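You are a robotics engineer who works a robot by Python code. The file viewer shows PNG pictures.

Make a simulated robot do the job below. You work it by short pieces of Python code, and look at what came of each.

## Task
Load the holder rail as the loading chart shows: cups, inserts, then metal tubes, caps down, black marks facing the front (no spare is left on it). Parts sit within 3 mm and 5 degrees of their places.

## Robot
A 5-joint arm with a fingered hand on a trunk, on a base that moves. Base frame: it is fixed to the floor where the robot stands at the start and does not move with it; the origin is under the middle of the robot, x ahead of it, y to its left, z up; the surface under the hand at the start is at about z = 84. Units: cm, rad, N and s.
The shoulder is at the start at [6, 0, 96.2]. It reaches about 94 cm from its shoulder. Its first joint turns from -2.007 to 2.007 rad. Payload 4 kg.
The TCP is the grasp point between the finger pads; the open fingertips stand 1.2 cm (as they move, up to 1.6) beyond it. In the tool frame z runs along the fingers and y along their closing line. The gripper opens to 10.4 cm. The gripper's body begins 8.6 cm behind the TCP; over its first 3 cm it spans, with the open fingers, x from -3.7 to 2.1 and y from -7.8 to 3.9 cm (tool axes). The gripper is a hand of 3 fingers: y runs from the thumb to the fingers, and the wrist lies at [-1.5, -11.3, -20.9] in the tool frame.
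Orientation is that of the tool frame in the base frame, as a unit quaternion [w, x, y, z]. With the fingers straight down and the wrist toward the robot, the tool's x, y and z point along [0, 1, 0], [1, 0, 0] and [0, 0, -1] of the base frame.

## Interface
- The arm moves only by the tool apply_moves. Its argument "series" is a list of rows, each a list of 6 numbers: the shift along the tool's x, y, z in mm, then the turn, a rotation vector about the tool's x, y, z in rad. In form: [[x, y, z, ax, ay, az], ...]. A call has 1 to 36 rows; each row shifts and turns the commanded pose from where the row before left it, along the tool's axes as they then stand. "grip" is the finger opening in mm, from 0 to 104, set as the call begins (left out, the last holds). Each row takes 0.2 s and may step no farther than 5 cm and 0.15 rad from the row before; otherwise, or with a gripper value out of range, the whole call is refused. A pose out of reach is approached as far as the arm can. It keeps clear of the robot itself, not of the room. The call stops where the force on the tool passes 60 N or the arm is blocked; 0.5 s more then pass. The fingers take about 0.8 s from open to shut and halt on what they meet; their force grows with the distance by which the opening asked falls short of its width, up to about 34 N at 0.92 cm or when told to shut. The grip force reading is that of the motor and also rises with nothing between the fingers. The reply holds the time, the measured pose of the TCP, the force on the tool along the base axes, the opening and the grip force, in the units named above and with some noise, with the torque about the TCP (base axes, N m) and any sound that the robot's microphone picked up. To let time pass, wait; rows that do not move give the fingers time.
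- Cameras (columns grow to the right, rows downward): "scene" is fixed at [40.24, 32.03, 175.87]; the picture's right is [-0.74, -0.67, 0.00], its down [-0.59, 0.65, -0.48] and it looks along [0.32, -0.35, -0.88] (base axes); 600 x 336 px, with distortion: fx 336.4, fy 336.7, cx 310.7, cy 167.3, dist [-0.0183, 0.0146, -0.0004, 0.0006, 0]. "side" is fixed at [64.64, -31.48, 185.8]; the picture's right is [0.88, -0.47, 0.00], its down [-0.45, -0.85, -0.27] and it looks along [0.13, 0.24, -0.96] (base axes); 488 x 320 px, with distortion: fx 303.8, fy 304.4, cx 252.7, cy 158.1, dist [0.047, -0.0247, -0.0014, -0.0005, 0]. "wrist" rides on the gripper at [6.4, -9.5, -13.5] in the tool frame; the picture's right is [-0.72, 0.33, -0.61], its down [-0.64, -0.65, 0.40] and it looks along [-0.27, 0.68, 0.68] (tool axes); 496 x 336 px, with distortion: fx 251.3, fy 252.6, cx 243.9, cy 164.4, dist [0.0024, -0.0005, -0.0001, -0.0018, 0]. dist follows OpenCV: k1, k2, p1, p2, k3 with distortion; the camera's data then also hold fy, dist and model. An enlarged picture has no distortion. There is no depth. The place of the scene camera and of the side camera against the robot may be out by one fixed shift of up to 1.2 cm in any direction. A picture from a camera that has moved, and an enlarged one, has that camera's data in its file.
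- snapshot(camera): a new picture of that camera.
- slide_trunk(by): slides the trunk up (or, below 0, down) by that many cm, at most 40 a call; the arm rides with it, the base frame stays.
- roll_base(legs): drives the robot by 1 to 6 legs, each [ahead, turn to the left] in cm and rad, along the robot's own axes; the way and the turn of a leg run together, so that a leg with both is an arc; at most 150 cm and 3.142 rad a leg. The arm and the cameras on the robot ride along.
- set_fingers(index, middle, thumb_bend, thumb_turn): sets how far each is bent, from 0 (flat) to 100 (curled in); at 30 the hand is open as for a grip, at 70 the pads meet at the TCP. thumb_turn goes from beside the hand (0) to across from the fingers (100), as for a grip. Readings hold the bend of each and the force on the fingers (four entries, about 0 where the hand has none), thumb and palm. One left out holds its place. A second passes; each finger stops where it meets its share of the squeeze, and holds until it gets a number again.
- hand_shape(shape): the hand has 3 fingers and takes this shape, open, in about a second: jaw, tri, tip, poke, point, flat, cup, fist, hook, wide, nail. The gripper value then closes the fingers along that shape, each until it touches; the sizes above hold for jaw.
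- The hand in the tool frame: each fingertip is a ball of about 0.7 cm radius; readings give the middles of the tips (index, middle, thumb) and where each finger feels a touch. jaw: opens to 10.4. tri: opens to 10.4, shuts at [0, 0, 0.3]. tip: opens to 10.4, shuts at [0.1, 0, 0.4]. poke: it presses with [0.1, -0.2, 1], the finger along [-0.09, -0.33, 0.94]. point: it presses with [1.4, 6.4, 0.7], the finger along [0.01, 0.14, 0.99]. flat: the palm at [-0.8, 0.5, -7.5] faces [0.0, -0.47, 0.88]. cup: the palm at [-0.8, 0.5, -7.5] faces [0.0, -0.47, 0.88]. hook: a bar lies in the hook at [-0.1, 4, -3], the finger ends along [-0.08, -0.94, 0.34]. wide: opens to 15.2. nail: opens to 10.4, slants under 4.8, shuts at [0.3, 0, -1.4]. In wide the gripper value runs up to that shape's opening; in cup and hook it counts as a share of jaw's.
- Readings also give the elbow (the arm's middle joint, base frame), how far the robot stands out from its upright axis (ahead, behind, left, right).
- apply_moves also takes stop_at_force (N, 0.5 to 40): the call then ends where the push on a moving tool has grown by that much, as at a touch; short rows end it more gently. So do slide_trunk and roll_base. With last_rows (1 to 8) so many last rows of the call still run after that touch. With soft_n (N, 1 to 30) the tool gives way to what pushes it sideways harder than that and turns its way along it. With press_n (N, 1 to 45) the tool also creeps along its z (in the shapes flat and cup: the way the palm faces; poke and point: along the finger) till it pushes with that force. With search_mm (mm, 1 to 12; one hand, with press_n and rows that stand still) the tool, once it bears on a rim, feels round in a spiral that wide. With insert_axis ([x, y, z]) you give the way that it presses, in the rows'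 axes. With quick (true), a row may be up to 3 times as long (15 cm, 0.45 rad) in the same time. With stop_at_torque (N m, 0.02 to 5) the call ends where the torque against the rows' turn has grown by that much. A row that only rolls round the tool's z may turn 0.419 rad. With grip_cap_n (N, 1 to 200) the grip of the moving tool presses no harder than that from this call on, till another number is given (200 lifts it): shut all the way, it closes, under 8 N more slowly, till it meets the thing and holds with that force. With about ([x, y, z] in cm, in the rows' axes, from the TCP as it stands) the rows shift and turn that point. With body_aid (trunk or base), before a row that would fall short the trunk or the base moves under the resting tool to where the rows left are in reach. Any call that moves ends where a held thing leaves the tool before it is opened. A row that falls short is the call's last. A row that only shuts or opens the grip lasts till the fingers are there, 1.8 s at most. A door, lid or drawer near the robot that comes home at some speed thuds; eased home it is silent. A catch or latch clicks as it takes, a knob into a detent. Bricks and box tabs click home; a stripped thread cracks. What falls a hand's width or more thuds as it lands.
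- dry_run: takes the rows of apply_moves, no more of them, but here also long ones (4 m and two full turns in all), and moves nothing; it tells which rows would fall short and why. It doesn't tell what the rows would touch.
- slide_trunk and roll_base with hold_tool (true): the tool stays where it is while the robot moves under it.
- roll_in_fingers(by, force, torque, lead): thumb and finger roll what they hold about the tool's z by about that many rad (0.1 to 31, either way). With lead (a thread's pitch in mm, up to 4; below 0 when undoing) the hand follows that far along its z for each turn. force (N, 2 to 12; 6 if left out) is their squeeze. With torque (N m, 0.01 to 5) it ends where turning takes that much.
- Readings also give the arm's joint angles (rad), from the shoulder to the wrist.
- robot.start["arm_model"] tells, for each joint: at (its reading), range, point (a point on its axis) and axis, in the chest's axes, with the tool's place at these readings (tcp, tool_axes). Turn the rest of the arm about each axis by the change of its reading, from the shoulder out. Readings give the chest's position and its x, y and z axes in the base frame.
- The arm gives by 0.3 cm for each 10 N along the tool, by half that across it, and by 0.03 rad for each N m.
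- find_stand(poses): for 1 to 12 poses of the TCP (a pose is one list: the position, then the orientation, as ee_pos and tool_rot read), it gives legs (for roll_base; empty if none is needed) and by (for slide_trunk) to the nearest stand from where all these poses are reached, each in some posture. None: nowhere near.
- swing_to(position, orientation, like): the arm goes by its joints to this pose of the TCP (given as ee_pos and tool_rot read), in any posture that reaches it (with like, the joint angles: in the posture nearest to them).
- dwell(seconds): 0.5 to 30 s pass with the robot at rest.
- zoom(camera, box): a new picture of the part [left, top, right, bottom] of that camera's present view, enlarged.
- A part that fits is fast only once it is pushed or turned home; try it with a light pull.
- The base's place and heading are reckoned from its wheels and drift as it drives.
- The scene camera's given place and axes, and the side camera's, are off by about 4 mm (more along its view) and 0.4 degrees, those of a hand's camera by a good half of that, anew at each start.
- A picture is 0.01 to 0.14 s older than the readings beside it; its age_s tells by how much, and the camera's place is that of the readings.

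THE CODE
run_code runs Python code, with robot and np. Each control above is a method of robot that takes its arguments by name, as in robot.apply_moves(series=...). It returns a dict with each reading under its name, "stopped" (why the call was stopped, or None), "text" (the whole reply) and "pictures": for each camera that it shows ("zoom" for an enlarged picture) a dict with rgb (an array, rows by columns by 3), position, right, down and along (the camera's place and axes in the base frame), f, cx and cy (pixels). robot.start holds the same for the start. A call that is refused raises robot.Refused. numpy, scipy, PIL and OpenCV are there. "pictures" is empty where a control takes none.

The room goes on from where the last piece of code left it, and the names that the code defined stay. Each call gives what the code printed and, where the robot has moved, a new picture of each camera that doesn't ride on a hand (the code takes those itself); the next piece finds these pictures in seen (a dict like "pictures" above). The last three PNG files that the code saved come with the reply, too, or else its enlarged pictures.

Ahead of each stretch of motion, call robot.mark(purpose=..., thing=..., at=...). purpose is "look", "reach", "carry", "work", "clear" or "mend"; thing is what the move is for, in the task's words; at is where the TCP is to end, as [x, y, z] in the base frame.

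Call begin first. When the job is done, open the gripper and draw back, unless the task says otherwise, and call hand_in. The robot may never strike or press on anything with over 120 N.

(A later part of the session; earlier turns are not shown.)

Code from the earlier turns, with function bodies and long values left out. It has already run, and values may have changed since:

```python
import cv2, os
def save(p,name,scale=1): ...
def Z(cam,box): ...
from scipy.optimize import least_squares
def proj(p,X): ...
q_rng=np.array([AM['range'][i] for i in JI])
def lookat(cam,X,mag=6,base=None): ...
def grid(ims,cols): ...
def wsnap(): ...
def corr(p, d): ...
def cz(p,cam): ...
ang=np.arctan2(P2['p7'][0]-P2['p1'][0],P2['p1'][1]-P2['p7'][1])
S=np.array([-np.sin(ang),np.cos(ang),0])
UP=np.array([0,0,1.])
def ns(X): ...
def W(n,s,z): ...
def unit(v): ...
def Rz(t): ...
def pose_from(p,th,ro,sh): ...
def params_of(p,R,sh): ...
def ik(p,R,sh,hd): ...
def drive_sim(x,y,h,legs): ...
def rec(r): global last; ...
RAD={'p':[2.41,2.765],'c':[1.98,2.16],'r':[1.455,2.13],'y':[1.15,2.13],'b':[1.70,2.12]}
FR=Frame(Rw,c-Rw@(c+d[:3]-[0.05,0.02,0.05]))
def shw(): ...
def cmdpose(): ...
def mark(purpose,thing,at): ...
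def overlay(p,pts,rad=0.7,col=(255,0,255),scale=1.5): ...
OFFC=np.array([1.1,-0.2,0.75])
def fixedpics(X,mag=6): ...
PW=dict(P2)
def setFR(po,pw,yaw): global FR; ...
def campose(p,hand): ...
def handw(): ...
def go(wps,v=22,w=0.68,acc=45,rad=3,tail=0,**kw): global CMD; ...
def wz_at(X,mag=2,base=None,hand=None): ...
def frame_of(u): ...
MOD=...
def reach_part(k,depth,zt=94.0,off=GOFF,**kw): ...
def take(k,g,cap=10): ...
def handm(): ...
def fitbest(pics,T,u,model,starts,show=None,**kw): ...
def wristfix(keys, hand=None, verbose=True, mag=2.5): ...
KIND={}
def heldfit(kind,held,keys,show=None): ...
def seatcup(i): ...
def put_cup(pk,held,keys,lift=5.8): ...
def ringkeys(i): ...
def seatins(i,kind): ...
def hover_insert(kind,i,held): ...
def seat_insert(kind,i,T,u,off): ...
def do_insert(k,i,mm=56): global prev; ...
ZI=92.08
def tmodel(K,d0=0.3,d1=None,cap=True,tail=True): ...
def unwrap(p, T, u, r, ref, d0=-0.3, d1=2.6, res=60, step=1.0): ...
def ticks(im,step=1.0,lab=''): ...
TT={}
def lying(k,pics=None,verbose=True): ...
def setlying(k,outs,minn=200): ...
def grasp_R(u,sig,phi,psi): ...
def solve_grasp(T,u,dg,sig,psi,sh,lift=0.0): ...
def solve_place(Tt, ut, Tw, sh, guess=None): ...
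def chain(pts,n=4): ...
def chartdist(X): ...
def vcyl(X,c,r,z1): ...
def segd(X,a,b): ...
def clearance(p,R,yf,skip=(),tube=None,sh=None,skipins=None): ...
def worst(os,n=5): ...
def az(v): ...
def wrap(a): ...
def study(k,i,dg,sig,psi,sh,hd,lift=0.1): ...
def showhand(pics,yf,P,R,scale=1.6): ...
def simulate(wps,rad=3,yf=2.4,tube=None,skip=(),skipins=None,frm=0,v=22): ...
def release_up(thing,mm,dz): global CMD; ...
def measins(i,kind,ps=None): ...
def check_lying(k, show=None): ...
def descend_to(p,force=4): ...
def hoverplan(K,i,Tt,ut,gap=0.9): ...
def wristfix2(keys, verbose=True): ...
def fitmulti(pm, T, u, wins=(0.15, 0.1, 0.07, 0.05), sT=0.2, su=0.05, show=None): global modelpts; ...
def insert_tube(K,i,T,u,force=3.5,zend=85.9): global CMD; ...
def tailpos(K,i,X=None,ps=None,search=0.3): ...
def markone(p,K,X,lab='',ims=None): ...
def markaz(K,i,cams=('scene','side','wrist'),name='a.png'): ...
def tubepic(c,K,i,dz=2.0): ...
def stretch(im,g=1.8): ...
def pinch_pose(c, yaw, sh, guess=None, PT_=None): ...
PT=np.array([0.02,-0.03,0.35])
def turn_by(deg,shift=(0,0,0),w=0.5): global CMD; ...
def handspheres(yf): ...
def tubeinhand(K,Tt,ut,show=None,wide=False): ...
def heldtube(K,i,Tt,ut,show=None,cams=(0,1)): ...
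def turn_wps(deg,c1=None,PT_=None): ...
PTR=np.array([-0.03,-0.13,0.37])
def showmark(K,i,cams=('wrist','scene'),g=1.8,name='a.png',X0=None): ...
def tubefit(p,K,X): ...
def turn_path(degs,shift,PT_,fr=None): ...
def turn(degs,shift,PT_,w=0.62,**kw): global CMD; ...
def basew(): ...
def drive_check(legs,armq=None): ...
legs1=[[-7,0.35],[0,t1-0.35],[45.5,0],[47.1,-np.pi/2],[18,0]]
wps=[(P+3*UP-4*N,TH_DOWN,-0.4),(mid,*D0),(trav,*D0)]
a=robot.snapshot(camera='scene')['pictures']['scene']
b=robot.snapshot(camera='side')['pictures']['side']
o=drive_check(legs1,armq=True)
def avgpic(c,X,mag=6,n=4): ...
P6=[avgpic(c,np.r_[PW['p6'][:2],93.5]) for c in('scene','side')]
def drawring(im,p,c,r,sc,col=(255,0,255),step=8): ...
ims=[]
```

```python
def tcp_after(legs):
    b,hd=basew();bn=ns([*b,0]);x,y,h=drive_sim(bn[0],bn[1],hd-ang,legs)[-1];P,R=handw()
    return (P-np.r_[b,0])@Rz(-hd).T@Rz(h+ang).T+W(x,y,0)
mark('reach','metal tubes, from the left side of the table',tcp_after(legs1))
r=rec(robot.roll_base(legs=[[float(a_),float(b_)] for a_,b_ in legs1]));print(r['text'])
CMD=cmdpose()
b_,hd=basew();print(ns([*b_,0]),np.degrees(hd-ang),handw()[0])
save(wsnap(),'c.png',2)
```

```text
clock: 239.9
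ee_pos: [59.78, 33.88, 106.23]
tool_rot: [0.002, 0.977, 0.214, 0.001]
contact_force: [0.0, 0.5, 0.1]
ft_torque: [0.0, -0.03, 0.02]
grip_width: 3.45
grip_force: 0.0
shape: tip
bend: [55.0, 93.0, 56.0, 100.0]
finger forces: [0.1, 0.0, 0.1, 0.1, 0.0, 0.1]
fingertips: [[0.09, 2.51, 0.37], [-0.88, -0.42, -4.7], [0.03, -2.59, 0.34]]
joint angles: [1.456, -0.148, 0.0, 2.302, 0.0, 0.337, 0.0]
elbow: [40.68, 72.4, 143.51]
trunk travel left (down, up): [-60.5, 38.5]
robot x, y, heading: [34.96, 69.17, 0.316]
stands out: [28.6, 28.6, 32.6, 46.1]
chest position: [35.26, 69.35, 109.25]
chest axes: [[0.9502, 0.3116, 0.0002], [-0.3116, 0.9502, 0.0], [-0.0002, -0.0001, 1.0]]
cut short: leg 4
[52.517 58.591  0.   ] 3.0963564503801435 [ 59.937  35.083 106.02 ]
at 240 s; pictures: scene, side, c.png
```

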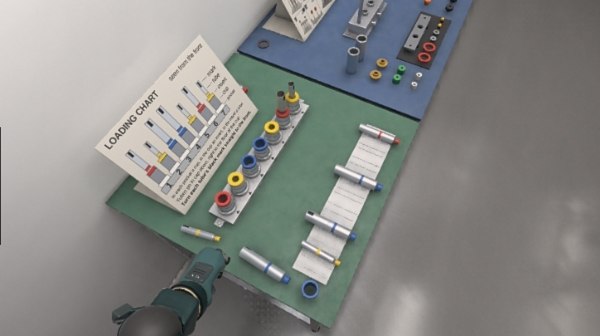

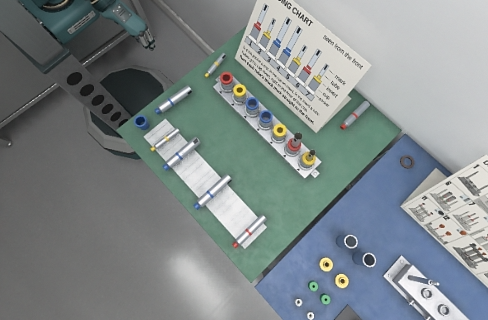

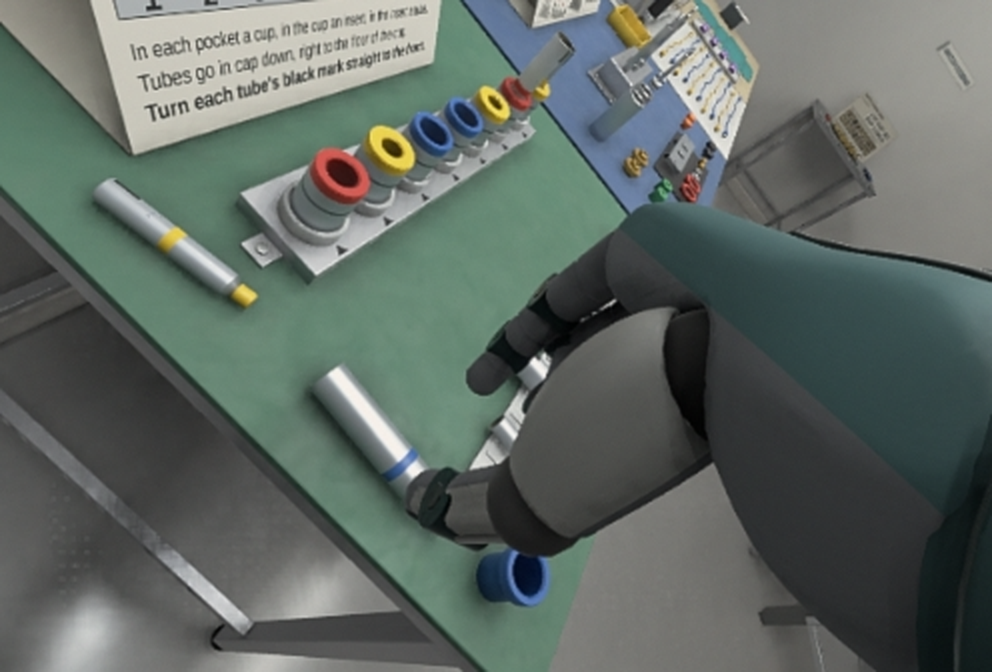

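```python
print({k:v for k,v in r.items() if k not in('pictures','text')})
sb=seen['side'];save(Z('side',[0,0,244,160]),'a.png',2)
save(Z('scene',[0,150,330,336]),'b.png',2)
bw=campose(wsnap(),handw())
im=overlay(bw,[PW['i%d'%i] for i in range(1,8)]+[PW['b3']],rad=2.1,scale=2);save(im,'c.png')
```

```text
{'stopped': None, 'clock': 239.9, 'ee_pos': [59.78, 33.88, 106.23], 'tool_rot': [0.002, 0.977, 0.214, 0.001], 'contact_force': [0.0, 0.5, 0.1], 'ft_torque': [0.0, -0.03, 0.02], 'grip_width': 3.45, 'grip_force': 0.0, 'shape': 'tip', 'bend': [55.0, 93.0, 56.0, 100.0], 'finger forces': [0.1, 0.0, 0.1, 0.1, 0.0, 0.1], 'fingertips': [[0.09, 2.51, 0.37], [-0.88, -0.42, -4.7], [0.03, -2.59, 0.34]], 'joint angles': [1.456, -0.148, 0.0, 2.302, 0.0, 0.337, 0.0], 'elbow': [40.68, 72.4, 143.51], 'trunk travel left (down, up)': [-60.5, 38.5], 'robot x, y, heading': [34.96, 69.17, 0.316], 'stands out': [28.6, 28.6, 32.6, 46.1], 'chest position': [35.26, 69.35, 109.25], 'chest axes': [[0.9502, 0.3116, 0.0002], [-0.3116, 0.9502, 0.0], [-0.0002, -0.0001, 1.0]], 'cut short': 'leg 4'}
at 240 s; pictures: a.png, b.png, c.png
```

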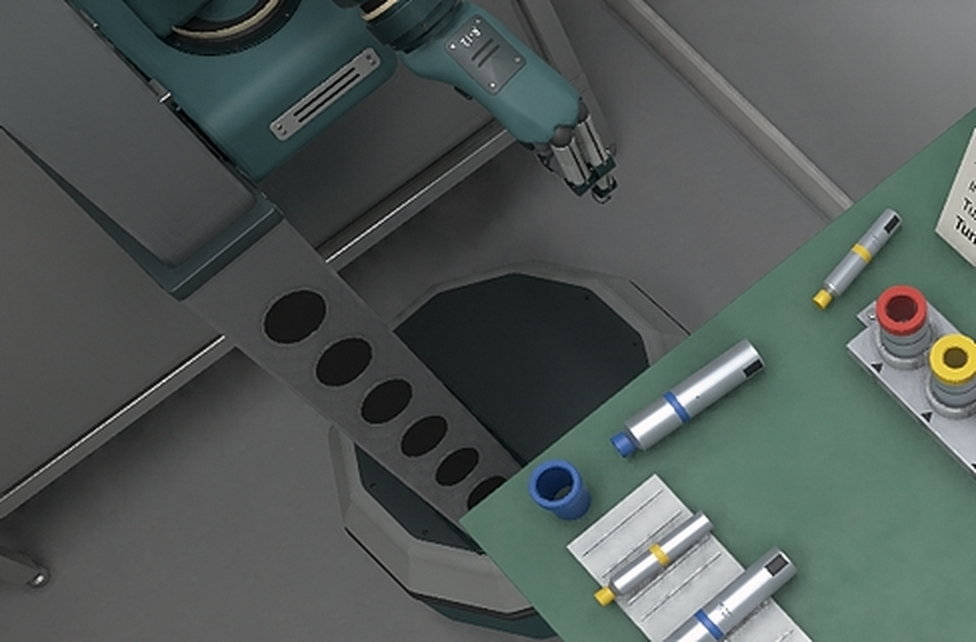

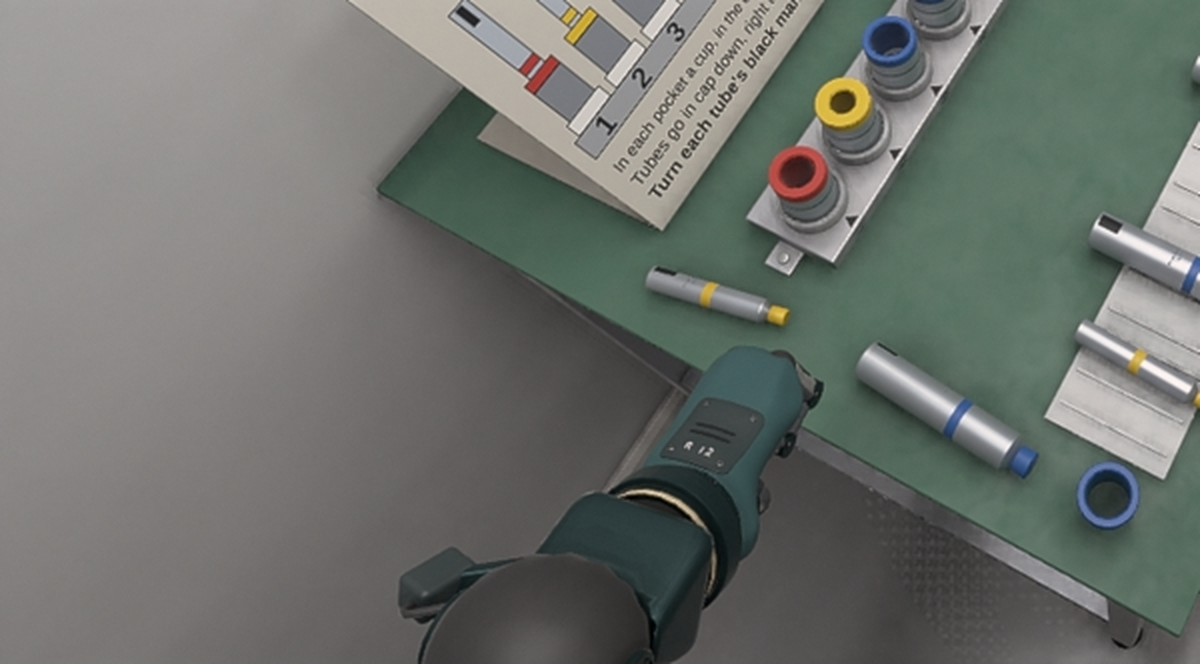

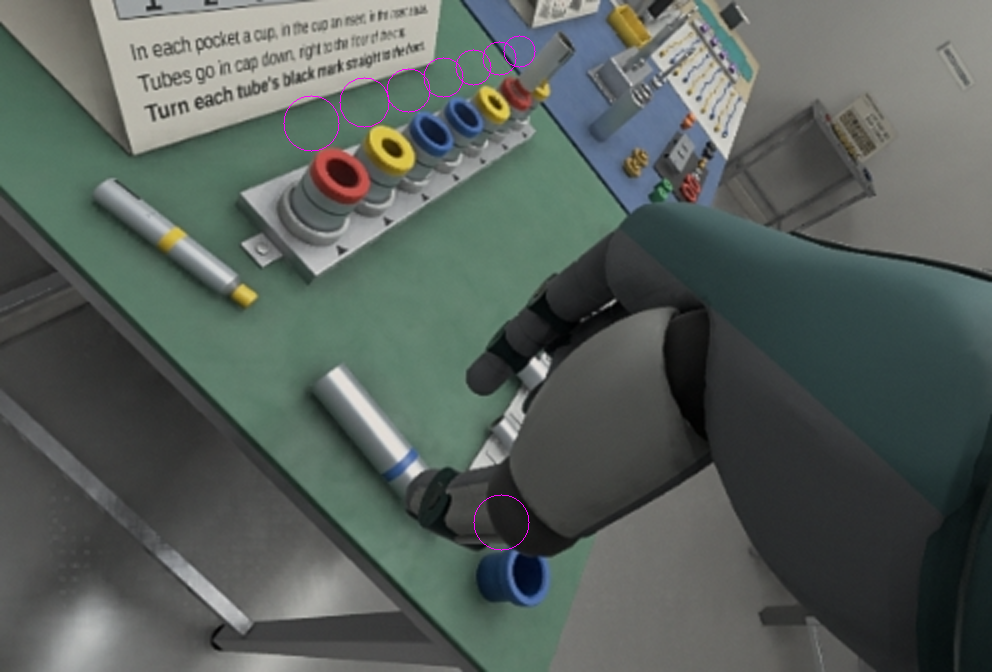

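```python
def apply_reg(x):
    # x: dx,dy,dz,yaw about the shoulder (true - assumed)
    sh,hd=shw(); yaw0=-np.arctan2(FR.R[1,0],FR.R[0,0]); setFR(FR.o(sh),sh+np.array(x[:3]),yaw0+x[3])
def movecam(p,x,sh):
    o=corr(p,np.r_[0,0,0,0,0,x[3]]);o['position']=sh+x[:3]+Rz(x[3])@(p['position']-sh);return o
obs={'i1':(339,173),'i2':(391,149),'i3':(431,132),'i4':(465,117),'i5':(492,104),'b3':(528,576)}
sh,hd=shw();print(PW['b3'])
f=lambda x:np.concatenate([proj(movecam(bw,np.r_[x[:2],0,x[2]],sh),PW[k])-((np.array(v)+.5)/2-.5) for k,v in obs.items()])
s_=least_squares(f,np.zeros(3));print(s_.x,s_.fun)
apply_reg(np.r_[s_.x[:2],0,s_.x[2]])
b_,hd=basew();print(ns([*b_,0]),np.degrees(hd-ang),handw()[0])
def register(keys,apply=True,search=0.4,verbose=True,sy=0.02):
    hand=handw();sh,hd=shw();base=campose(robot.start['pictures']['wrist'],hand);V=[]
    for k in keys:
        u_,v_=proj(base,PW[k]); dist=(PW[k]-base['position'])@base['along']
        if not(dist>5 and 10<u_<486 and 10<v_<326): continue
        p=wz_at(PW[k],float(np.clip(dist/7,1.5,6)),hand=hand); e=unit(PW[k]-p['position']); e1,e2=frame_of(e);kd=KIND.get(k,k[0])
        m=MOD[kd][:3]+[('ring',1.0,2.2,0,'near')];h=search/2
        o=fitbest([p],PW[k],UP,m,[a*e1+b_*e2 for a,b_ in((0,0),(h,0),(-h,0),(0,h),(0,-h))],wins=(0.2,0.1,0.06,0.05),sT=0.15,su=0.002)
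        if o is None: continue
        if verbose: print('  ',k,o[0]-PW[k],o[2])
        if o[2][0]>130: V.append((k,p,proj(p,o[0])))
    def f(x):
        c0=V[0][1]['position']
        return np.concatenate([(proj(corr(movecam(p,x[:4],sh),np.r_[0,0,0,x[4],x[5],0]),PW[k])-uv)/p['f']*np.linalg.norm(PW[k]-p['position'])/0.04 for k,p,uv in V]+[x[:2]/2,[x[2]/0.15,x[3]/sy],x[4:]/0.003])
    s=least_squares(f,np.zeros(6),loss='soft_l1');print('reg',s.x,'n',len(V),'res',np.abs(s.fun[:2*len(V)]).mean()*0.04)
    if apply: apply_reg(np.r_[s.x[:2],0,s.x[3]])
    b_,hd=basew();print('base',ns([*b_,0]),np.degrees(hd-ang).round(2),'shoulder',ns(shw()[0]));return s.x
x=register(['i1','i2','i3','i4','i5','b3'])
x=register(['i1','i2','i3','i4','i5','b3'])
bw=campose(wsnap(),handw())
im=overlay(bw,[PW['i%d'%i] for i in range(1,8)]+[PW['b3']],rad=2.1,scale=2);save(im,'c.png')
```

```text
[50.58  22.244 88.475]
[ 4.166 -0.441  0.007] [ 0.398  0.359 -0.549 -0.549  0.668 -0.434  0.101 -1.335  0.997 -1.159  0.23   1.282]
[56.42  57.022  0.   ] 3.4976342784370833 [ 64.363  34.776 106.02 ]
   i1 [ 0.119 -0.462 -0.045] [217]
   i2 [ 0.069 -0.414 -0.029] [221]
   i3 [ 0.065 -0.408 -0.05 ] [222]
   i4 [ 0.039 -0.385 -0.054] [223]
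   i5 [-0.037 -0.294 -0.025] [226]
   b3 [ 0.171 -0.378 -0.027] [171]
reg [-0.305  0.447  0.044  0.003 -0.002 -0.001] n 6 res 0.004365580988469955
base [56.246 57.518  0.   ] 3.65 shoulder [ 62.233  57.899 109.166]
   i1 [-0.01   0.023 -0.114] [217]
   i2 [-0.04   0.071 -0.09 ] [222]
   i3 [-0.004  0.02  -0.142] [222]
   i4 [ 0.002  0.012 -0.158] [218]
   i5 [-0.026  0.044 -0.155] [226]
   b3 [-0.019  0.055 -0.064] [175]
reg [ 0.003  0.007  0.045 -0.    -0.002 -0.001] n 6 res 0.0031380255043992485
base [56.25  57.524  0.   ] 3.64 shoulder [ 62.238  57.905 109.166]
at 240 s; pictures: c.png
```

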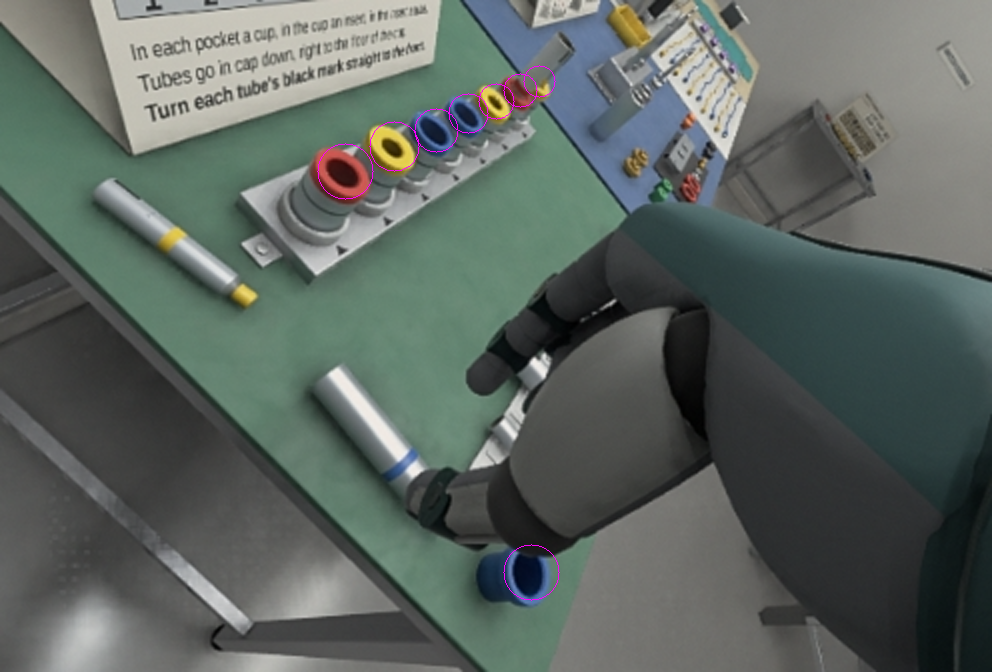

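```python
for zs in (109.2,):
  for sn,ss in ((82.5,48.7),(83.5,47)):
    sh=W(sn,ss,zs);hd=ang-np.pi/2;print('=====',sn,ss,zs)
    study('Y3',5,1.4,1,-12,sh,hd,-0.1)
    study('B2',4,1.7,1,-12,sh,hd,-0.1);study('B2',4,1.7,1,0,sh,hd,-0.1)
    study('B1',3,1.7,1,0,sh,hd,-0.1);study('B1',3,1.7,1,23,sh,hd,-0.1)
    study('Y1',2,1.5,1,2,sh,hd,-0.1)
    study('R2',1,1.5,1,-15,sh,hd,-0.1)
    for ya in(-90,90,-60,-120,0,180,30,-30):
        try:
            o=pinch_pose(np.r_[PW['p6'][:2],98.6],ya,sh,None,PTR);R=pose_from(*o,sh);print('pinch6',ya,np.round(o[1:],2),ik(o[0],R,sh,hd),worst([clearance(o[0],R,2.5,skip=(6,),sh=sh)],3))
        except Exception as e: print('pinch6',ya,'no')
print(q_rng)
```

```text
===== 82.5 48.7 109.2
Y3 -> 5 phi 19.7 pick (array([ 0.399,  0.609,  2.164, -0.547, -0.43 ]), np.float64(39.2)) place (array([ 0.001,  0.887,  1.58 , -0.623,  1.358]), np.float64(54.2)) turn needed -168.0
   pick {'table': 0.17, 'B2': 2.56, 'B1': 3.37, 'b3': 5.91} place {'tube6': 3.27, 'ins5': 3.75, 'ins4': 4.29, 'ins3': 4.41, 'ins2': 4.42}
B2 -> 4 phi 18.0 pick (array([ 0.319,  0.696,  1.928, -0.388, -0.394]), np.float64(45.7)) place (array([ 0.001,  0.696,  1.874, -0.75 ,  1.378]), np.float64(47.1)) turn needed 25.0
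   pick {'table': 0.61, 'Y3': 2.5, 'B1': 7.61, 'ins1': 9.2} place {'ins4': 7.06, 'ins1': 7.13, 'ins2': 7.15, 'ins3': 7.42, 'ins5': 7.69}
B2 -> 4 phi 14.4 pick (array([ 0.318,  0.707,  1.771, -0.022, -0.402]), np.float64(49.7)) place (array([ 0.   ,  0.722,  1.878, -0.83 ,  1.418]), np.float64(47.0)) turn needed 37.0
   pick {'table': 1.17, 'Y3': 3.01, 'B3': 10.58, 'ins1': 10.62} place {'ins1': 6.07, 'ins2': 6.23, 'ins4': 7.05, 'ins3': 7.32, 'ins5': 7.7}
B1 -> 3 phi 6.3 pick (array([ 0.223,  0.385,  2.44 , -0.337, -0.18 ]), np.float64(30.9)) place (array([-0.001,  0.691,  2.112, -1.146,  1.505]), np.float64(40.7)) turn needed -23.0
   pick {'table': 0.61, 'Y1': 8.01, 'ins1': 8.69, 'Y3': 11.76} place {'ins1': 4.14, 'ins2': 6.1, 'ins3': 6.54, 'ins4': 7.72, 'Y1': 9.38}
B1 -> 3 phi 2.5 pick (array([ 0.224,  0.466,  2.131,  0.297, -0.167]), np.float64(40.1)) place (array([-0.001,  0.73 ,  2.101, -1.225,  1.544]), np.float64(41.0)) turn needed -0.0
   pick {'table': -0.52, 'ins1': 8.14, 'Y1': 8.15, 'Y3': 10.22} place {'ins1': 3.18, 'ins2': 5.45, 'ins3': 6.28, 'ins4': 7.72, 'Y1': 8.0}
Y1 -> 2 phi -1.5 pick (array([-0.22 ,  0.386,  2.456, -0.312,  0.046]), np.float64(30.4)) place (array([-0.003,  0.82 ,  2.261, -1.531,  1.587]), np.float64(36.4)) turn needed 9.0
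   pick {'table': -0.01, 'chart': 2.36, 'ins1': 5.85, 'ins2': 11.67} place {'ins1': 1.92, 'ins2': 2.79, 'ins3': 4.77, 'table': 4.87, 'B1': 5.93}
R2 -> 1 phi 12.9 pick (None, np.float64(79.22608689359525)) place (array([-0.   ,  0.517,  2.54 , -1.307,  1.434]), np.float64(27.7)) turn needed -128.0
   pick {'table': 0.27, 'B3': 8.4, 'ins6': 11.24, 'B2': 11.24} place {'ins1': 5.69, 'ins2': 6.49, 'ins3': 10.79, 'B1': 10.92, 'Y1': 11.55}
pinch6 -90 [2.5  0.03] (None, np.float64(73.01259131983274)) {'tube7': 1.95, 'ins6': 5.76, 'ins7': 5.97}
pinch6 90 [ 3.79 -3.06] (None, np.float64(95.4403446426787)) {'tube7': 2.21, 'ins6': 5.76, 'ins5': 5.97}
pinch6 -60 [ 2.4 -0.6] (None, np.float64(71.13580293635106)) {'tube7': 2.81, 'ins6': 5.72, 'ins7': 6.11}
pinch6 -120 [2.37 0.68] (array([-0.003,  1.176,  0.549,  0.647,  0.681]), np.float64(68.8)) {'tube7': 2.67, 'ins6': 5.78, 'ins7': 6.15}
pinch6 0 no
pinch6 180 no
pinch6 30 no
pinch6 -30 no
===== 83.5 47 109.2
Y3 -> 5 phi 21.4 pick (array([ 0.426,  0.596,  2.209, -0.587, -0.464]), np.float64(37.9)) place (array([ 0.014,  0.841,  1.653, -0.628,  1.339]), np.float64(52.5)) turn needed -167.0
   pick {'table': 0.17, 'B2': 2.55, 'B1': 3.33, 'b3': 6.05} place {'tube6': 3.29, 'ins5': 3.75, 'ins4': 4.35, 'ins3': 4.78, 'ins6': 4.81}
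B2 -> 4 phi 19.4 pick (array([ 0.341,  0.675,  1.981, -0.427, -0.422]), np.float64(44.3)) place (array([ 0.015,  0.655,  1.938, -0.754,  1.363]), np.float64(45.5)) turn needed 25.0
   pick {'table': 0.61, 'Y3': 2.53, 'B1': 7.4, 'ins1': 8.85} place {'ins4': 7.06, 'ins3': 7.47, 'ins2': 7.47, 'ins1': 7.5, 'ins5': 7.7}
B2 -> 4 phi 15.5 pick (array([ 0.341,  0.68 ,  1.828, -0.059, -0.431]), np.float64(48.3)) place (array([ 0.015,  0.683,  1.943, -0.84 ,  1.406]), np.float64(45.3)) turn needed 38.0
   pick {'table': 1.17, 'Y3': 3.02, 'ins1': 10.32, 'B3': 10.58} place {'ins1': 6.37, 'ins2': 6.48, 'ins4': 7.05, 'ins3': 7.36, 'ins5': 7.71}
B1 -> 3 phi 7.6 pick (array([ 0.253,  0.364,  2.487, -0.366, -0.218]), np.float64(29.4)) place (array([ 0.015,  0.655,  2.175, -1.153,  1.491]), np.float64(38.9)) turn needed -22.0
   pick {'table': 0.61, 'Y1': 7.98, 'ins1': 8.53, 'Y3': 11.85} place {'ins1': 4.44, 'ins2': 6.28, 'ins3': 6.64, 'ins4': 7.73, 'Y1': 9.85}
B1 -> 3 phi 3.1 pick (array([ 0.254,  0.439,  2.182,  0.273, -0.202]), np.float64(38.7)) place (array([ 0.015,  0.703,  2.163, -1.252,  1.538]), np.float64(39.2)) turn needed 1.0
   pick {'table': -0.52, 'ins1': 8.06, 'Y1': 8.15, 'Y3': 10.26} place {'ins1': 3.26, 'ins2': 5.51, 'ins3': 6.32, 'ins4': 7.74, 'Y1': 8.18}
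Y1 -> 2 phi -0.9 pick (array([-0.206,  0.358,  2.515, -0.343,  0.029]), np.float64(28.5)) place (array([ 0.015,  0.804,  2.318, -1.564,  1.581]), np.float64(34.7)) turn needed 10.0
   pick {'table': -0.01, 'chart': 2.35, 'ins1': 5.91, 'ins2': 11.71} place {'ins1': 2.0, 'ins2': 2.83, 'ins3': 4.79, 'table': 5.08, 'B1': 6.28}
R2 -> 1 phi 13.7 pick (None, np.float64(77.74986943157491)) place (array([ 0.02 ,  0.492,  2.594, -1.326,  1.425]), np.float64(26.0)) turn needed -127.0
   pick {'table': 0.27, 'B3': 8.39, 'ins6': 11.03, 'B2': 11.3} place {'ins1': 5.69, 'ins2': 6.5, 'ins3': 10.82, 'B1': 11.08, 'Y1': 11.68}
pinch6 -90 [2.5  0.02] (None, np.float64(71.31636500542677)) {'tube7': 1.95, 'ins6': 5.76, 'ins7': 5.97}
pinch6 90 [ 3.79 -3.07] (None, np.float64(93.68349342905017)) {'tube7': 2.21, 'ins6': 5.76, 'ins5': 5.97}
pinch6 -60 [ 2.4  -0.61] (array([-0.047,  1.2  ,  0.454,  0.744, -0.611]), np.float64(69.3)) {'tube7': 2.81, 'ins6': 5.72, 'ins7': 6.11}
pinch6 -120 [2.38 0.66] (array([0.008, 1.066, 0.754, 0.558, 0.665]), np.float64(67.3)) {'tube7': 2.66, 'ins6': 5.78, 'ins7': 6.15}
pinch6 0 no
pinch6 180 no
pinch6 30 no
pinch6 -30 no
[[-1.955  1.955]
 [-0.314  2.705]
 [ 0.035  2.566]
 [-2.007  2.007]
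 [-3.002  3.002]]
at 240 s; pictures: none, as the robot has not moved
```

```python
b_,hd=basew();h0=hd-ang
legs2=[[22.0,-h0-0.04],[5.6,-(np.pi/2-0.04)]]
o=drive_check(legs2,armq=True)
mark('reach','metal tubes, from the left side of the table',tcp_after(legs2))
r=rec(robot.roll_base(legs=[[float(a_),float(b_)] for a_,b_ in legs2]));print({k:v for k,v in r.items() if k in('stopped','clock','cut short','robot x, y, heading','contact_force') or 'sound' in k})
CMD=cmdpose()
b_,hd=basew();print(ns([*b_,0]),np.degrees(hd-ang),ns(handw()[0]))
save(wsnap(),'c.png',2)
```

```text
from [56.25  57.524] 3.6 to [81.751 54.128] -90.0 {'table': 11.1, 'left': 4.9, 'wall': 4.5, 'hand-wall': 23.2, 'hand-chart': 18.0}
{'stopped': None, 'clock': 245.4, 'contact_force': [-0.2, 0.1, 0.6], 'robot x, y, heading': [60.78, 72.3, -1.361]}
[81.829 53.94   0.   ] -92.46573023306117 [ 40.023  43.422 106.004]
at 245 s; pictures: scene, side, c.png
```

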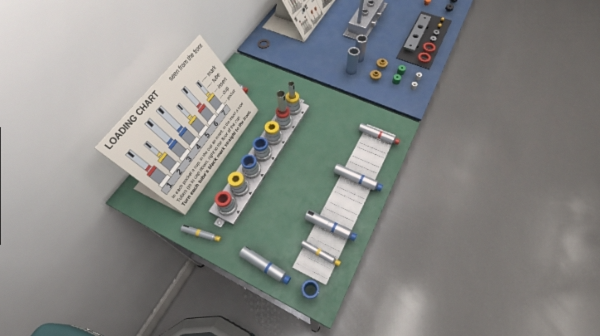

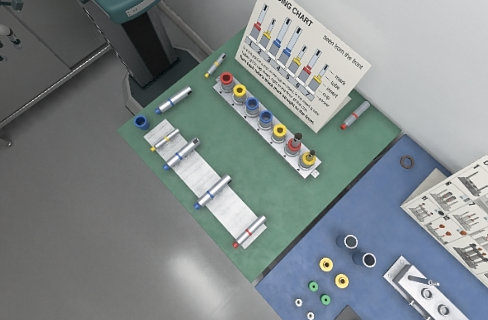

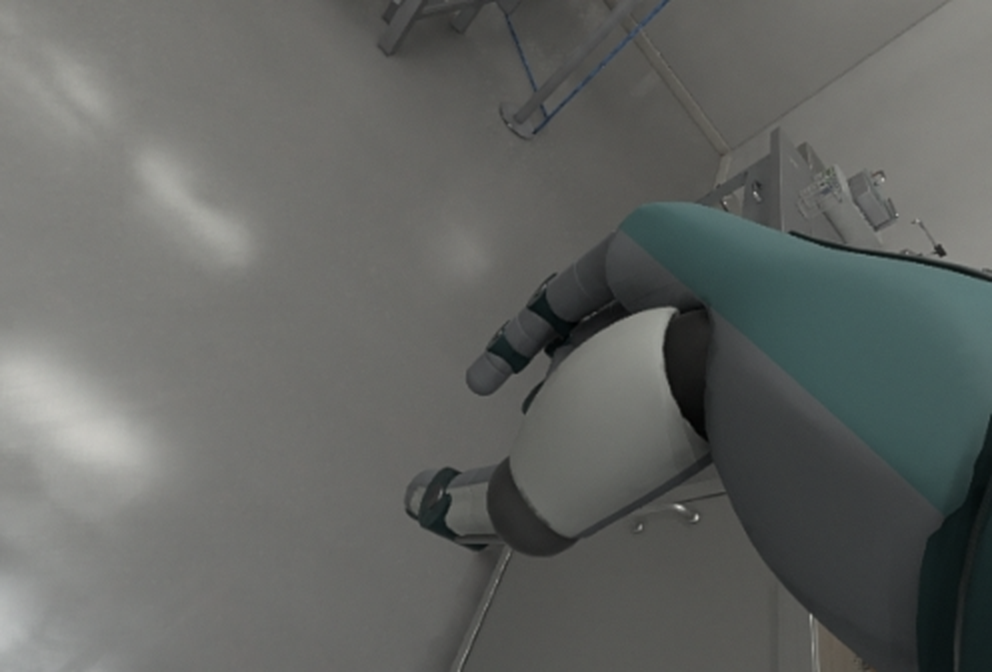

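```python
sh,hd=shw();print(ns(sh))
def inview(p,R,keys):
    b=campose(robot.start['pictures']['wrist'],(p,R));return {k:tuple(proj(b,PW[k]).round(0).astype(int).tolist()) for k in keys if (PW[k]-b['position'])@b['along']>4}
for ya in(-120,-125,-135,-60,-50):
    o=pinch_pose(np.r_[PW['p6'][:2],98.6],ya,sh,None,PTR);R=pose_from(*o,sh);print(ya,np.round(o[1:],2),ik(o[0],R,sh,hd))
    for X in (W(83,-8,106),W(84,-20,106),o[0]+4*UP):
        R=pose_from(X,o[1],o[2],sh);print('   ',ns(X),inview(X,R,['i%d'%i for i in range(1,8)]),worst([clearance(X,R,2.5,sh=sh)],2))
```

```text
[ 81.57   47.946 109.156]
-120 [2.37 0.7 ] (array([-0.057,  1.111,  0.675,  0.579,  0.697]), np.float64(68.0))
    [ 83.  -8. 106.] {'i1': (181, 362), 'i2': (175, 284), 'i3': (174, 227), 'i4': (170, 182), 'i5': (169, 147), 'i6': (167, 118), 'i7': (165, 95)} {'ins2': 12.85, 'ins1': 13.06}
    [ 84. -20. 106.] {'i1': (204, 603), 'i2': (193, 446), 'i3': (190, 343), 'i4': (185, 270), 'i5': (182, 215), 'i6': (180, 173), 'i7': (177, 141)} {'tube6': 12.09, 'ins3': 12.87}
    [ 86.185 -34.76  102.944] {'i1': (61, -2000), 'i2': (271, 1028), 'i3': (247, 680), 'i4': (228, 478), 'i5': (218, 353), 'i6': (210, 269), 'i7': (205, 212)} {'tube6': 1.95, 'tube7': 4.96}
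-125 [2.31 0.82] (array([-0.055,  1.046,  0.834,  0.428,  0.819]), np.float64(66.5))
    [ 83.  -8. 106.] {'i1': (203, 371), 'i2': (188, 294), 'i3': (180, 237), 'i4': (171, 194), 'i5': (166, 160), 'i6': (161, 132), 'i7': (157, 110)} {'ins2': 12.85, 'ins1': 13.08}
    [ 84. -20. 106.] {'i1': (256, 614), 'i2': (225, 454), 'i3': (210, 351), 'i4': (196, 279), 'i5': (187, 225), 'i6': (180, 184), 'i7': (174, 152)} {'tube6': 12.22, 'ins3': 12.89}
    [ 86.153 -34.724 102.927] {'i2': (375, 1048), 'i3': (307, 688), 'i4': (262, 481), 'i5': (237, 356), 'i6': (220, 274), 'i7': (208, 218)} {'tube6': 1.95, 'tube7': 5.07}
-135 [2.11 1.1 ] (array([-0.051,  0.959,  1.134,  0.017,  1.103]), np.float64(62.6))
    [ 83.  -8. 106.] {'i1': (263, 392), 'i2': (227, 317), 'i3': (205, 264), 'i4': (187, 226), 'i5': (174, 196), 'i6': (164, 173), 'i7': (155, 155)} {'ins2': 12.91, 'ins1': 13.19}
    [ 84. -20. 106.] {'i1': (400, 665), 'i2': (311, 477), 'i3': (265, 368), 'i4': (231, 299), 'i5': (209, 250), 'i6': (193, 214), 'i7': (180, 188)} {'tube6': 12.51, 'ins4': 12.93}
    [ 86.092 -34.623 102.861] {'i2': (522, 804), 'i3': (481, 742), 'i4': (353, 492), 'i5': (289, 362), 'i6': (250, 284), 'i7': (224, 235)} {'tube6': 1.95, 'tube7': 5.34}
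-60 [ 2.41 -0.58] (None, np.float64(70.56411050915982))
    [ 83.  -8. 106.] {'i1': (26, 214), 'i2': (109, 185), 'i3': (161, 171), 'i4': (198, 159), 'i5': (224, 151), 'i6': (245, 144), 'i7': (260, 139)} {'ins2': 12.8, 'ins3': 13.07}
    [ 84. -20. 106.] {'i1': (-379, 366), 'i2': (-86, 262), 'i3': (48, 220), 'i4': (123, 192), 'i5': (172, 176), 'i6': (206, 164), 'i7': (230, 156)} {'tube6': 11.71, 'ins4': 12.78}
    [ 86.578 -34.748 102.933] {'i3': (-533, 522), 'i4': (-111, 331), 'i5': (54, 259), 'i6': (139, 221), 'i7': (188, 199)} {'tube6': 1.93, 'tube7': 4.97}
-50 [ 2.31 -0.81] (array([-0.123,  1.125,  0.637,  0.549, -0.813]), np.float64(68.2))
    [ 83.  -8. 106.] {'i1': (9, 170), 'i2': (100, 164), 'i3': (153, 164), 'i4': (189, 161), 'i5': (215, 161), 'i6': (234, 160), 'i7': (248, 159)} {'ins2': 12.81, 'ins3': 13.1}
    [ 84. -20. 106.] {'i1': (-559, 231), 'i2': (-129, 192), 'i3': (30, 183), 'i4': (112, 175), 'i5': (162, 172), 'i6': (196, 169), 'i7': (219, 167)} {'tube6': 11.86, 'ins4': 12.8}
    [ 86.625 -34.673 102.896] {'i4': (-172, 264), 'i5': (33, 225), 'i6': (125, 208), 'i7': (175, 197)} {'tube6': 1.92, 'tube7': 5.19}
at 245 s; pictures: none, as the robot has not moved
```

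```python
o6=pinch_pose(np.r_[PW['p6'][:2],98.6],-125,sh,None,PTR)
P,R=handw();th0,ro0,_=params_of(P,R,sh)
wps=[(W(55,14,106.5),0.5*(th0+o6[1]),0.4),(W(83,-16,106),o6[1],o6[2])]
rows=simulate(wps,rad=18,yf=2.6)
mark('reach','red tube in pocket 6',o6[0])
r=go(wps,rad=18,v=23)
bw=campose(wsnap(),handw())
save(overlay(bw,[PW['i%d'%i] for i in range(1,8)],rad=2.1,scale=2),'c.png')
```

```text
rows 20 max step 42.4 0.076 {'ins3': 12.85, 'ins2': 13.17, 'ins4': 13.31, 'ins1': 14.77, 'ins5': 15.39, 'tube6': 16.0}
t 249.8 world [ 84.367   6.486 106.086] F [-0.4, -0.3, 0.2] T [0.04, 0.02, -0.03] w 3.45 gf 0.1 ff [0.0, 0.1, 0.0, 0.0, 0.0, 0.1] stop None chestz 109.24
   > joints allow a turn about the tool's z of: [0.0, 0.0]
at 250 s; pictures: scene, side, c.png
```

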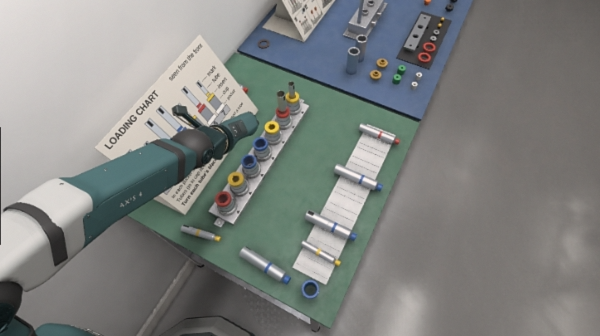

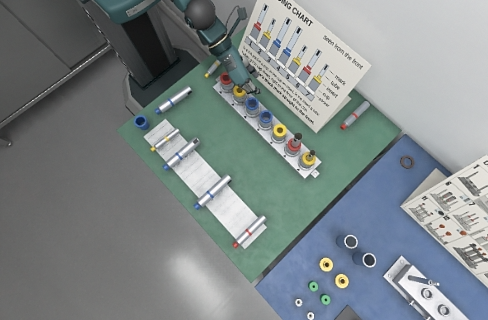

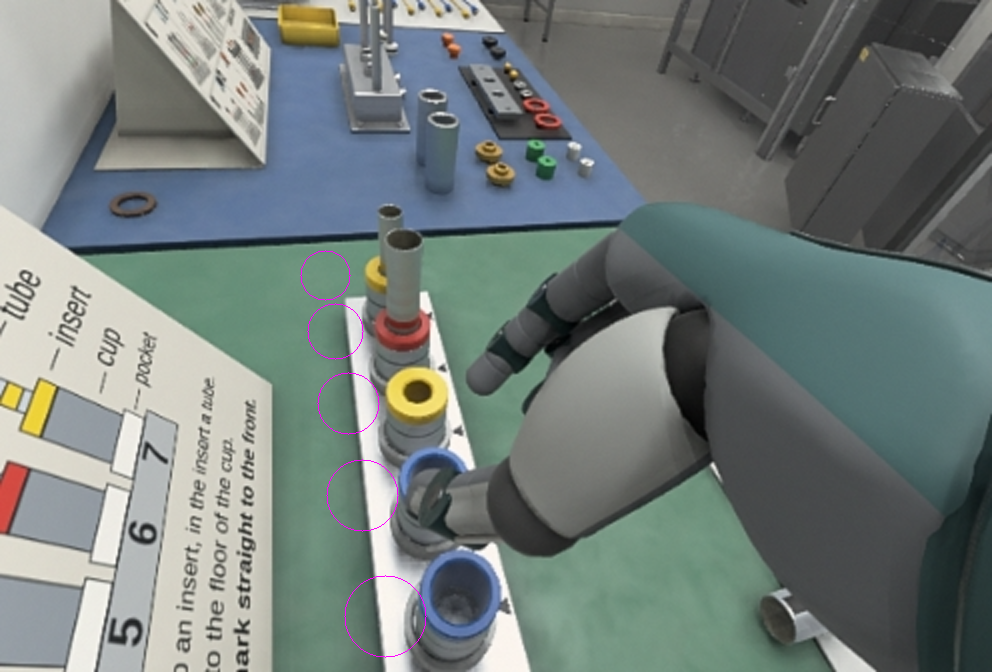

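```python
pts={'i3':(PW['i3'],(460,592)),'i5':(PW['i5'],(417,394)),'i6':(PW['i6'],(403,328)),'t6':(np.r_[PW['p6'][:2]+[0,-.25],100.1],(404,240)),'t7':(np.r_[PW['p7'][:2],98.05],(391,212))}
sh,hd=shw()
f=lambda x:np.concatenate([proj(movecam(bw,np.r_[x[:2],0,x[2]],sh),X)-((np.array(v)+.5)/2-.5) for X,v in pts.values()])
s_=least_squares(f,np.zeros(3));print(s_.x,s_.fun)
apply_reg(np.r_[s_.x[:2],0,s_.x[2]])
x=register(['i3','i5','i6','i7']);x=register(['i3','i5','i6','i7'])
bw=campose(wsnap(),handw())
im=overlay(bw,[PW['i%d'%i] for i in range(1,8)],rad=2.1,scale=2)
for k in ('B2','B3','R2','Y3'):
    u_,v_=(proj(bw,TT[k]['T'])+.5)*2-.5;cv2.circle(im,(int(u_),int(v_)),3,(255,255,0),-1)
for X in (W(46.3,-55,84),):pass
save(im,'c.png');print(ns(handw()[0]),FR.w(last['ee_pos'])-handw()[0])
```

```text
[ 0.353 -0.254  0.059] [ 0.357  1.955  0.211 -0.819 -0.007 -2.474 -0.123 -0.543 -0.305 -0.53 ]
   i3 [-0.022 -0.261 -0.075] [211]
   i5 [-0.014 -0.243 -0.141] [202]
   i6 [-0.001 -0.215 -0.152] [176]
   i7 [-0.023 -0.057 -0.057] [87]
reg [ 0.127  0.358  0.14  -0.002 -0.002 -0.   ] n 3 res 0.005604944004194575
base [81.973 53.905  0.   ] -89.18 shoulder [ 82.059  47.905 109.156]
   i3 [ 0.     0.057 -0.087] [212]
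   i5 [-0.012  0.041 -0.187] [206]
   i6 [-0.007  0.072 -0.181] [176]
   i7 [-0.011  0.095 -0.193] [93]
reg [ 0.012  0.006  0.145 -0.    -0.002 -0.   ] n 3 res 0.006073888042904313
base [81.987 53.908  0.   ] -89.19 shoulder [ 82.072  47.908 109.156]
[ 87.126 -15.839 106.   ] [ 0.093 -0.028  0.086]
at 250 s; pictures: c.png
```

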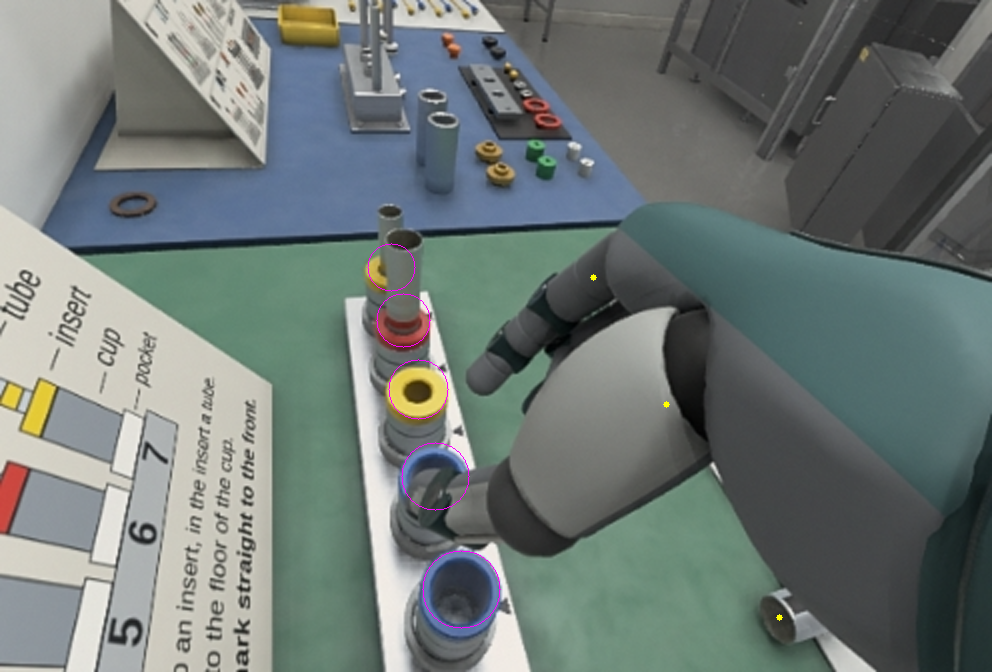

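```python
P,R=handw();tp=np.array([P+R@np.array(t) for t in last['fingertips']])[[0,2]]
ps=fixedpics(P+1*UP)
save(grid([overlay(p,tp,rad=0.7,scale=1.6) for p in ps],1),'a.png')
```

```text
at 250 s; pictures: a.png
```

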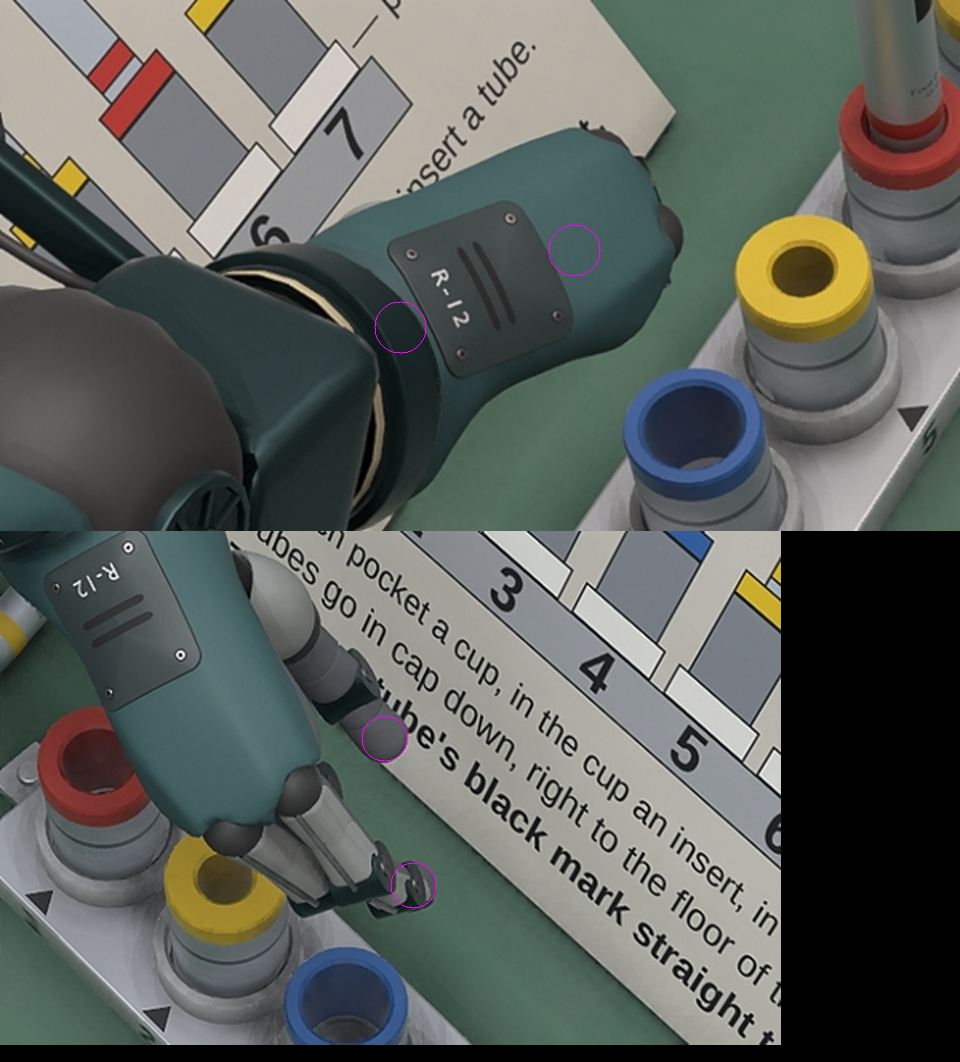

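```python
sh,hd=shw();t6=PW['p6'][:2]+[-0.01,-0.25]
oh=pinch_pose(np.r_[t6,101.5],-125,sh,None,PT)
wps=[(oh[0]+np.r_[3*S[:2],2.5],oh[1],oh[2]),oh]
rows=simulate(wps,rad=3,yf=2.6)
r=go(wps,rad=3)
d,nv=wristfix2(['i5','i6','i7','i4']);print('shift',d,nv,'meas-cmd',FR.w(last['ee_pos'])-handw()[0])
pw=corr(wz_at(np.r_[t6,98],2.2),np.r_[d,0,0,0]);T,u,q=tubefit(pw,'R',np.r_[t6,100.1]);print('tail by wrist',T-np.r_[PW['p6'][:2],0],u,q)
P,R=handw();tp=np.array([P+d+R@np.array(t) for t in last['fingertips']])[[0,2]]
ps=fixedpics(P-1*UP)
save(grid([overlay(p,tp,rad=0.7,scale=1.5) for p in ps+[pw]],2),'a.png')
```

```text
rows 8 max step 35.0 0.004 {'tube6': 0.91, 'tube7': 4.09, 'ins6': 8.63, 'ins7': 8.91, 'ins5': 8.99, 'ins4': 11.76}
t 252.6 world [ 92.176 -10.854 101.706] F [0.5, 0.1, -0.5] T [0.01, -0.01, -0.02] w 3.45 gf 0.1 ff [0.0, 0.0, 0.1, 0.0, 0.0, 0.0] stop None chestz 109.25
   > joints allow a turn about the tool's z of: [0.0, 0.0]
   ring i6 [-0.108  0.004 -0.04 ] [152]
   ring i7 [-0.107  0.024 -0.035] [148]
shift [-0.014 -0.116 -0.009] 2 meas-cmd [-0.089 -0.004 -0.079]
tail by wrist [ -0.012  -0.128 100.052] [-0.003  0.018  1.   ] 0.5451388888888888
at 253 s; pictures: scene, side, a.png
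```

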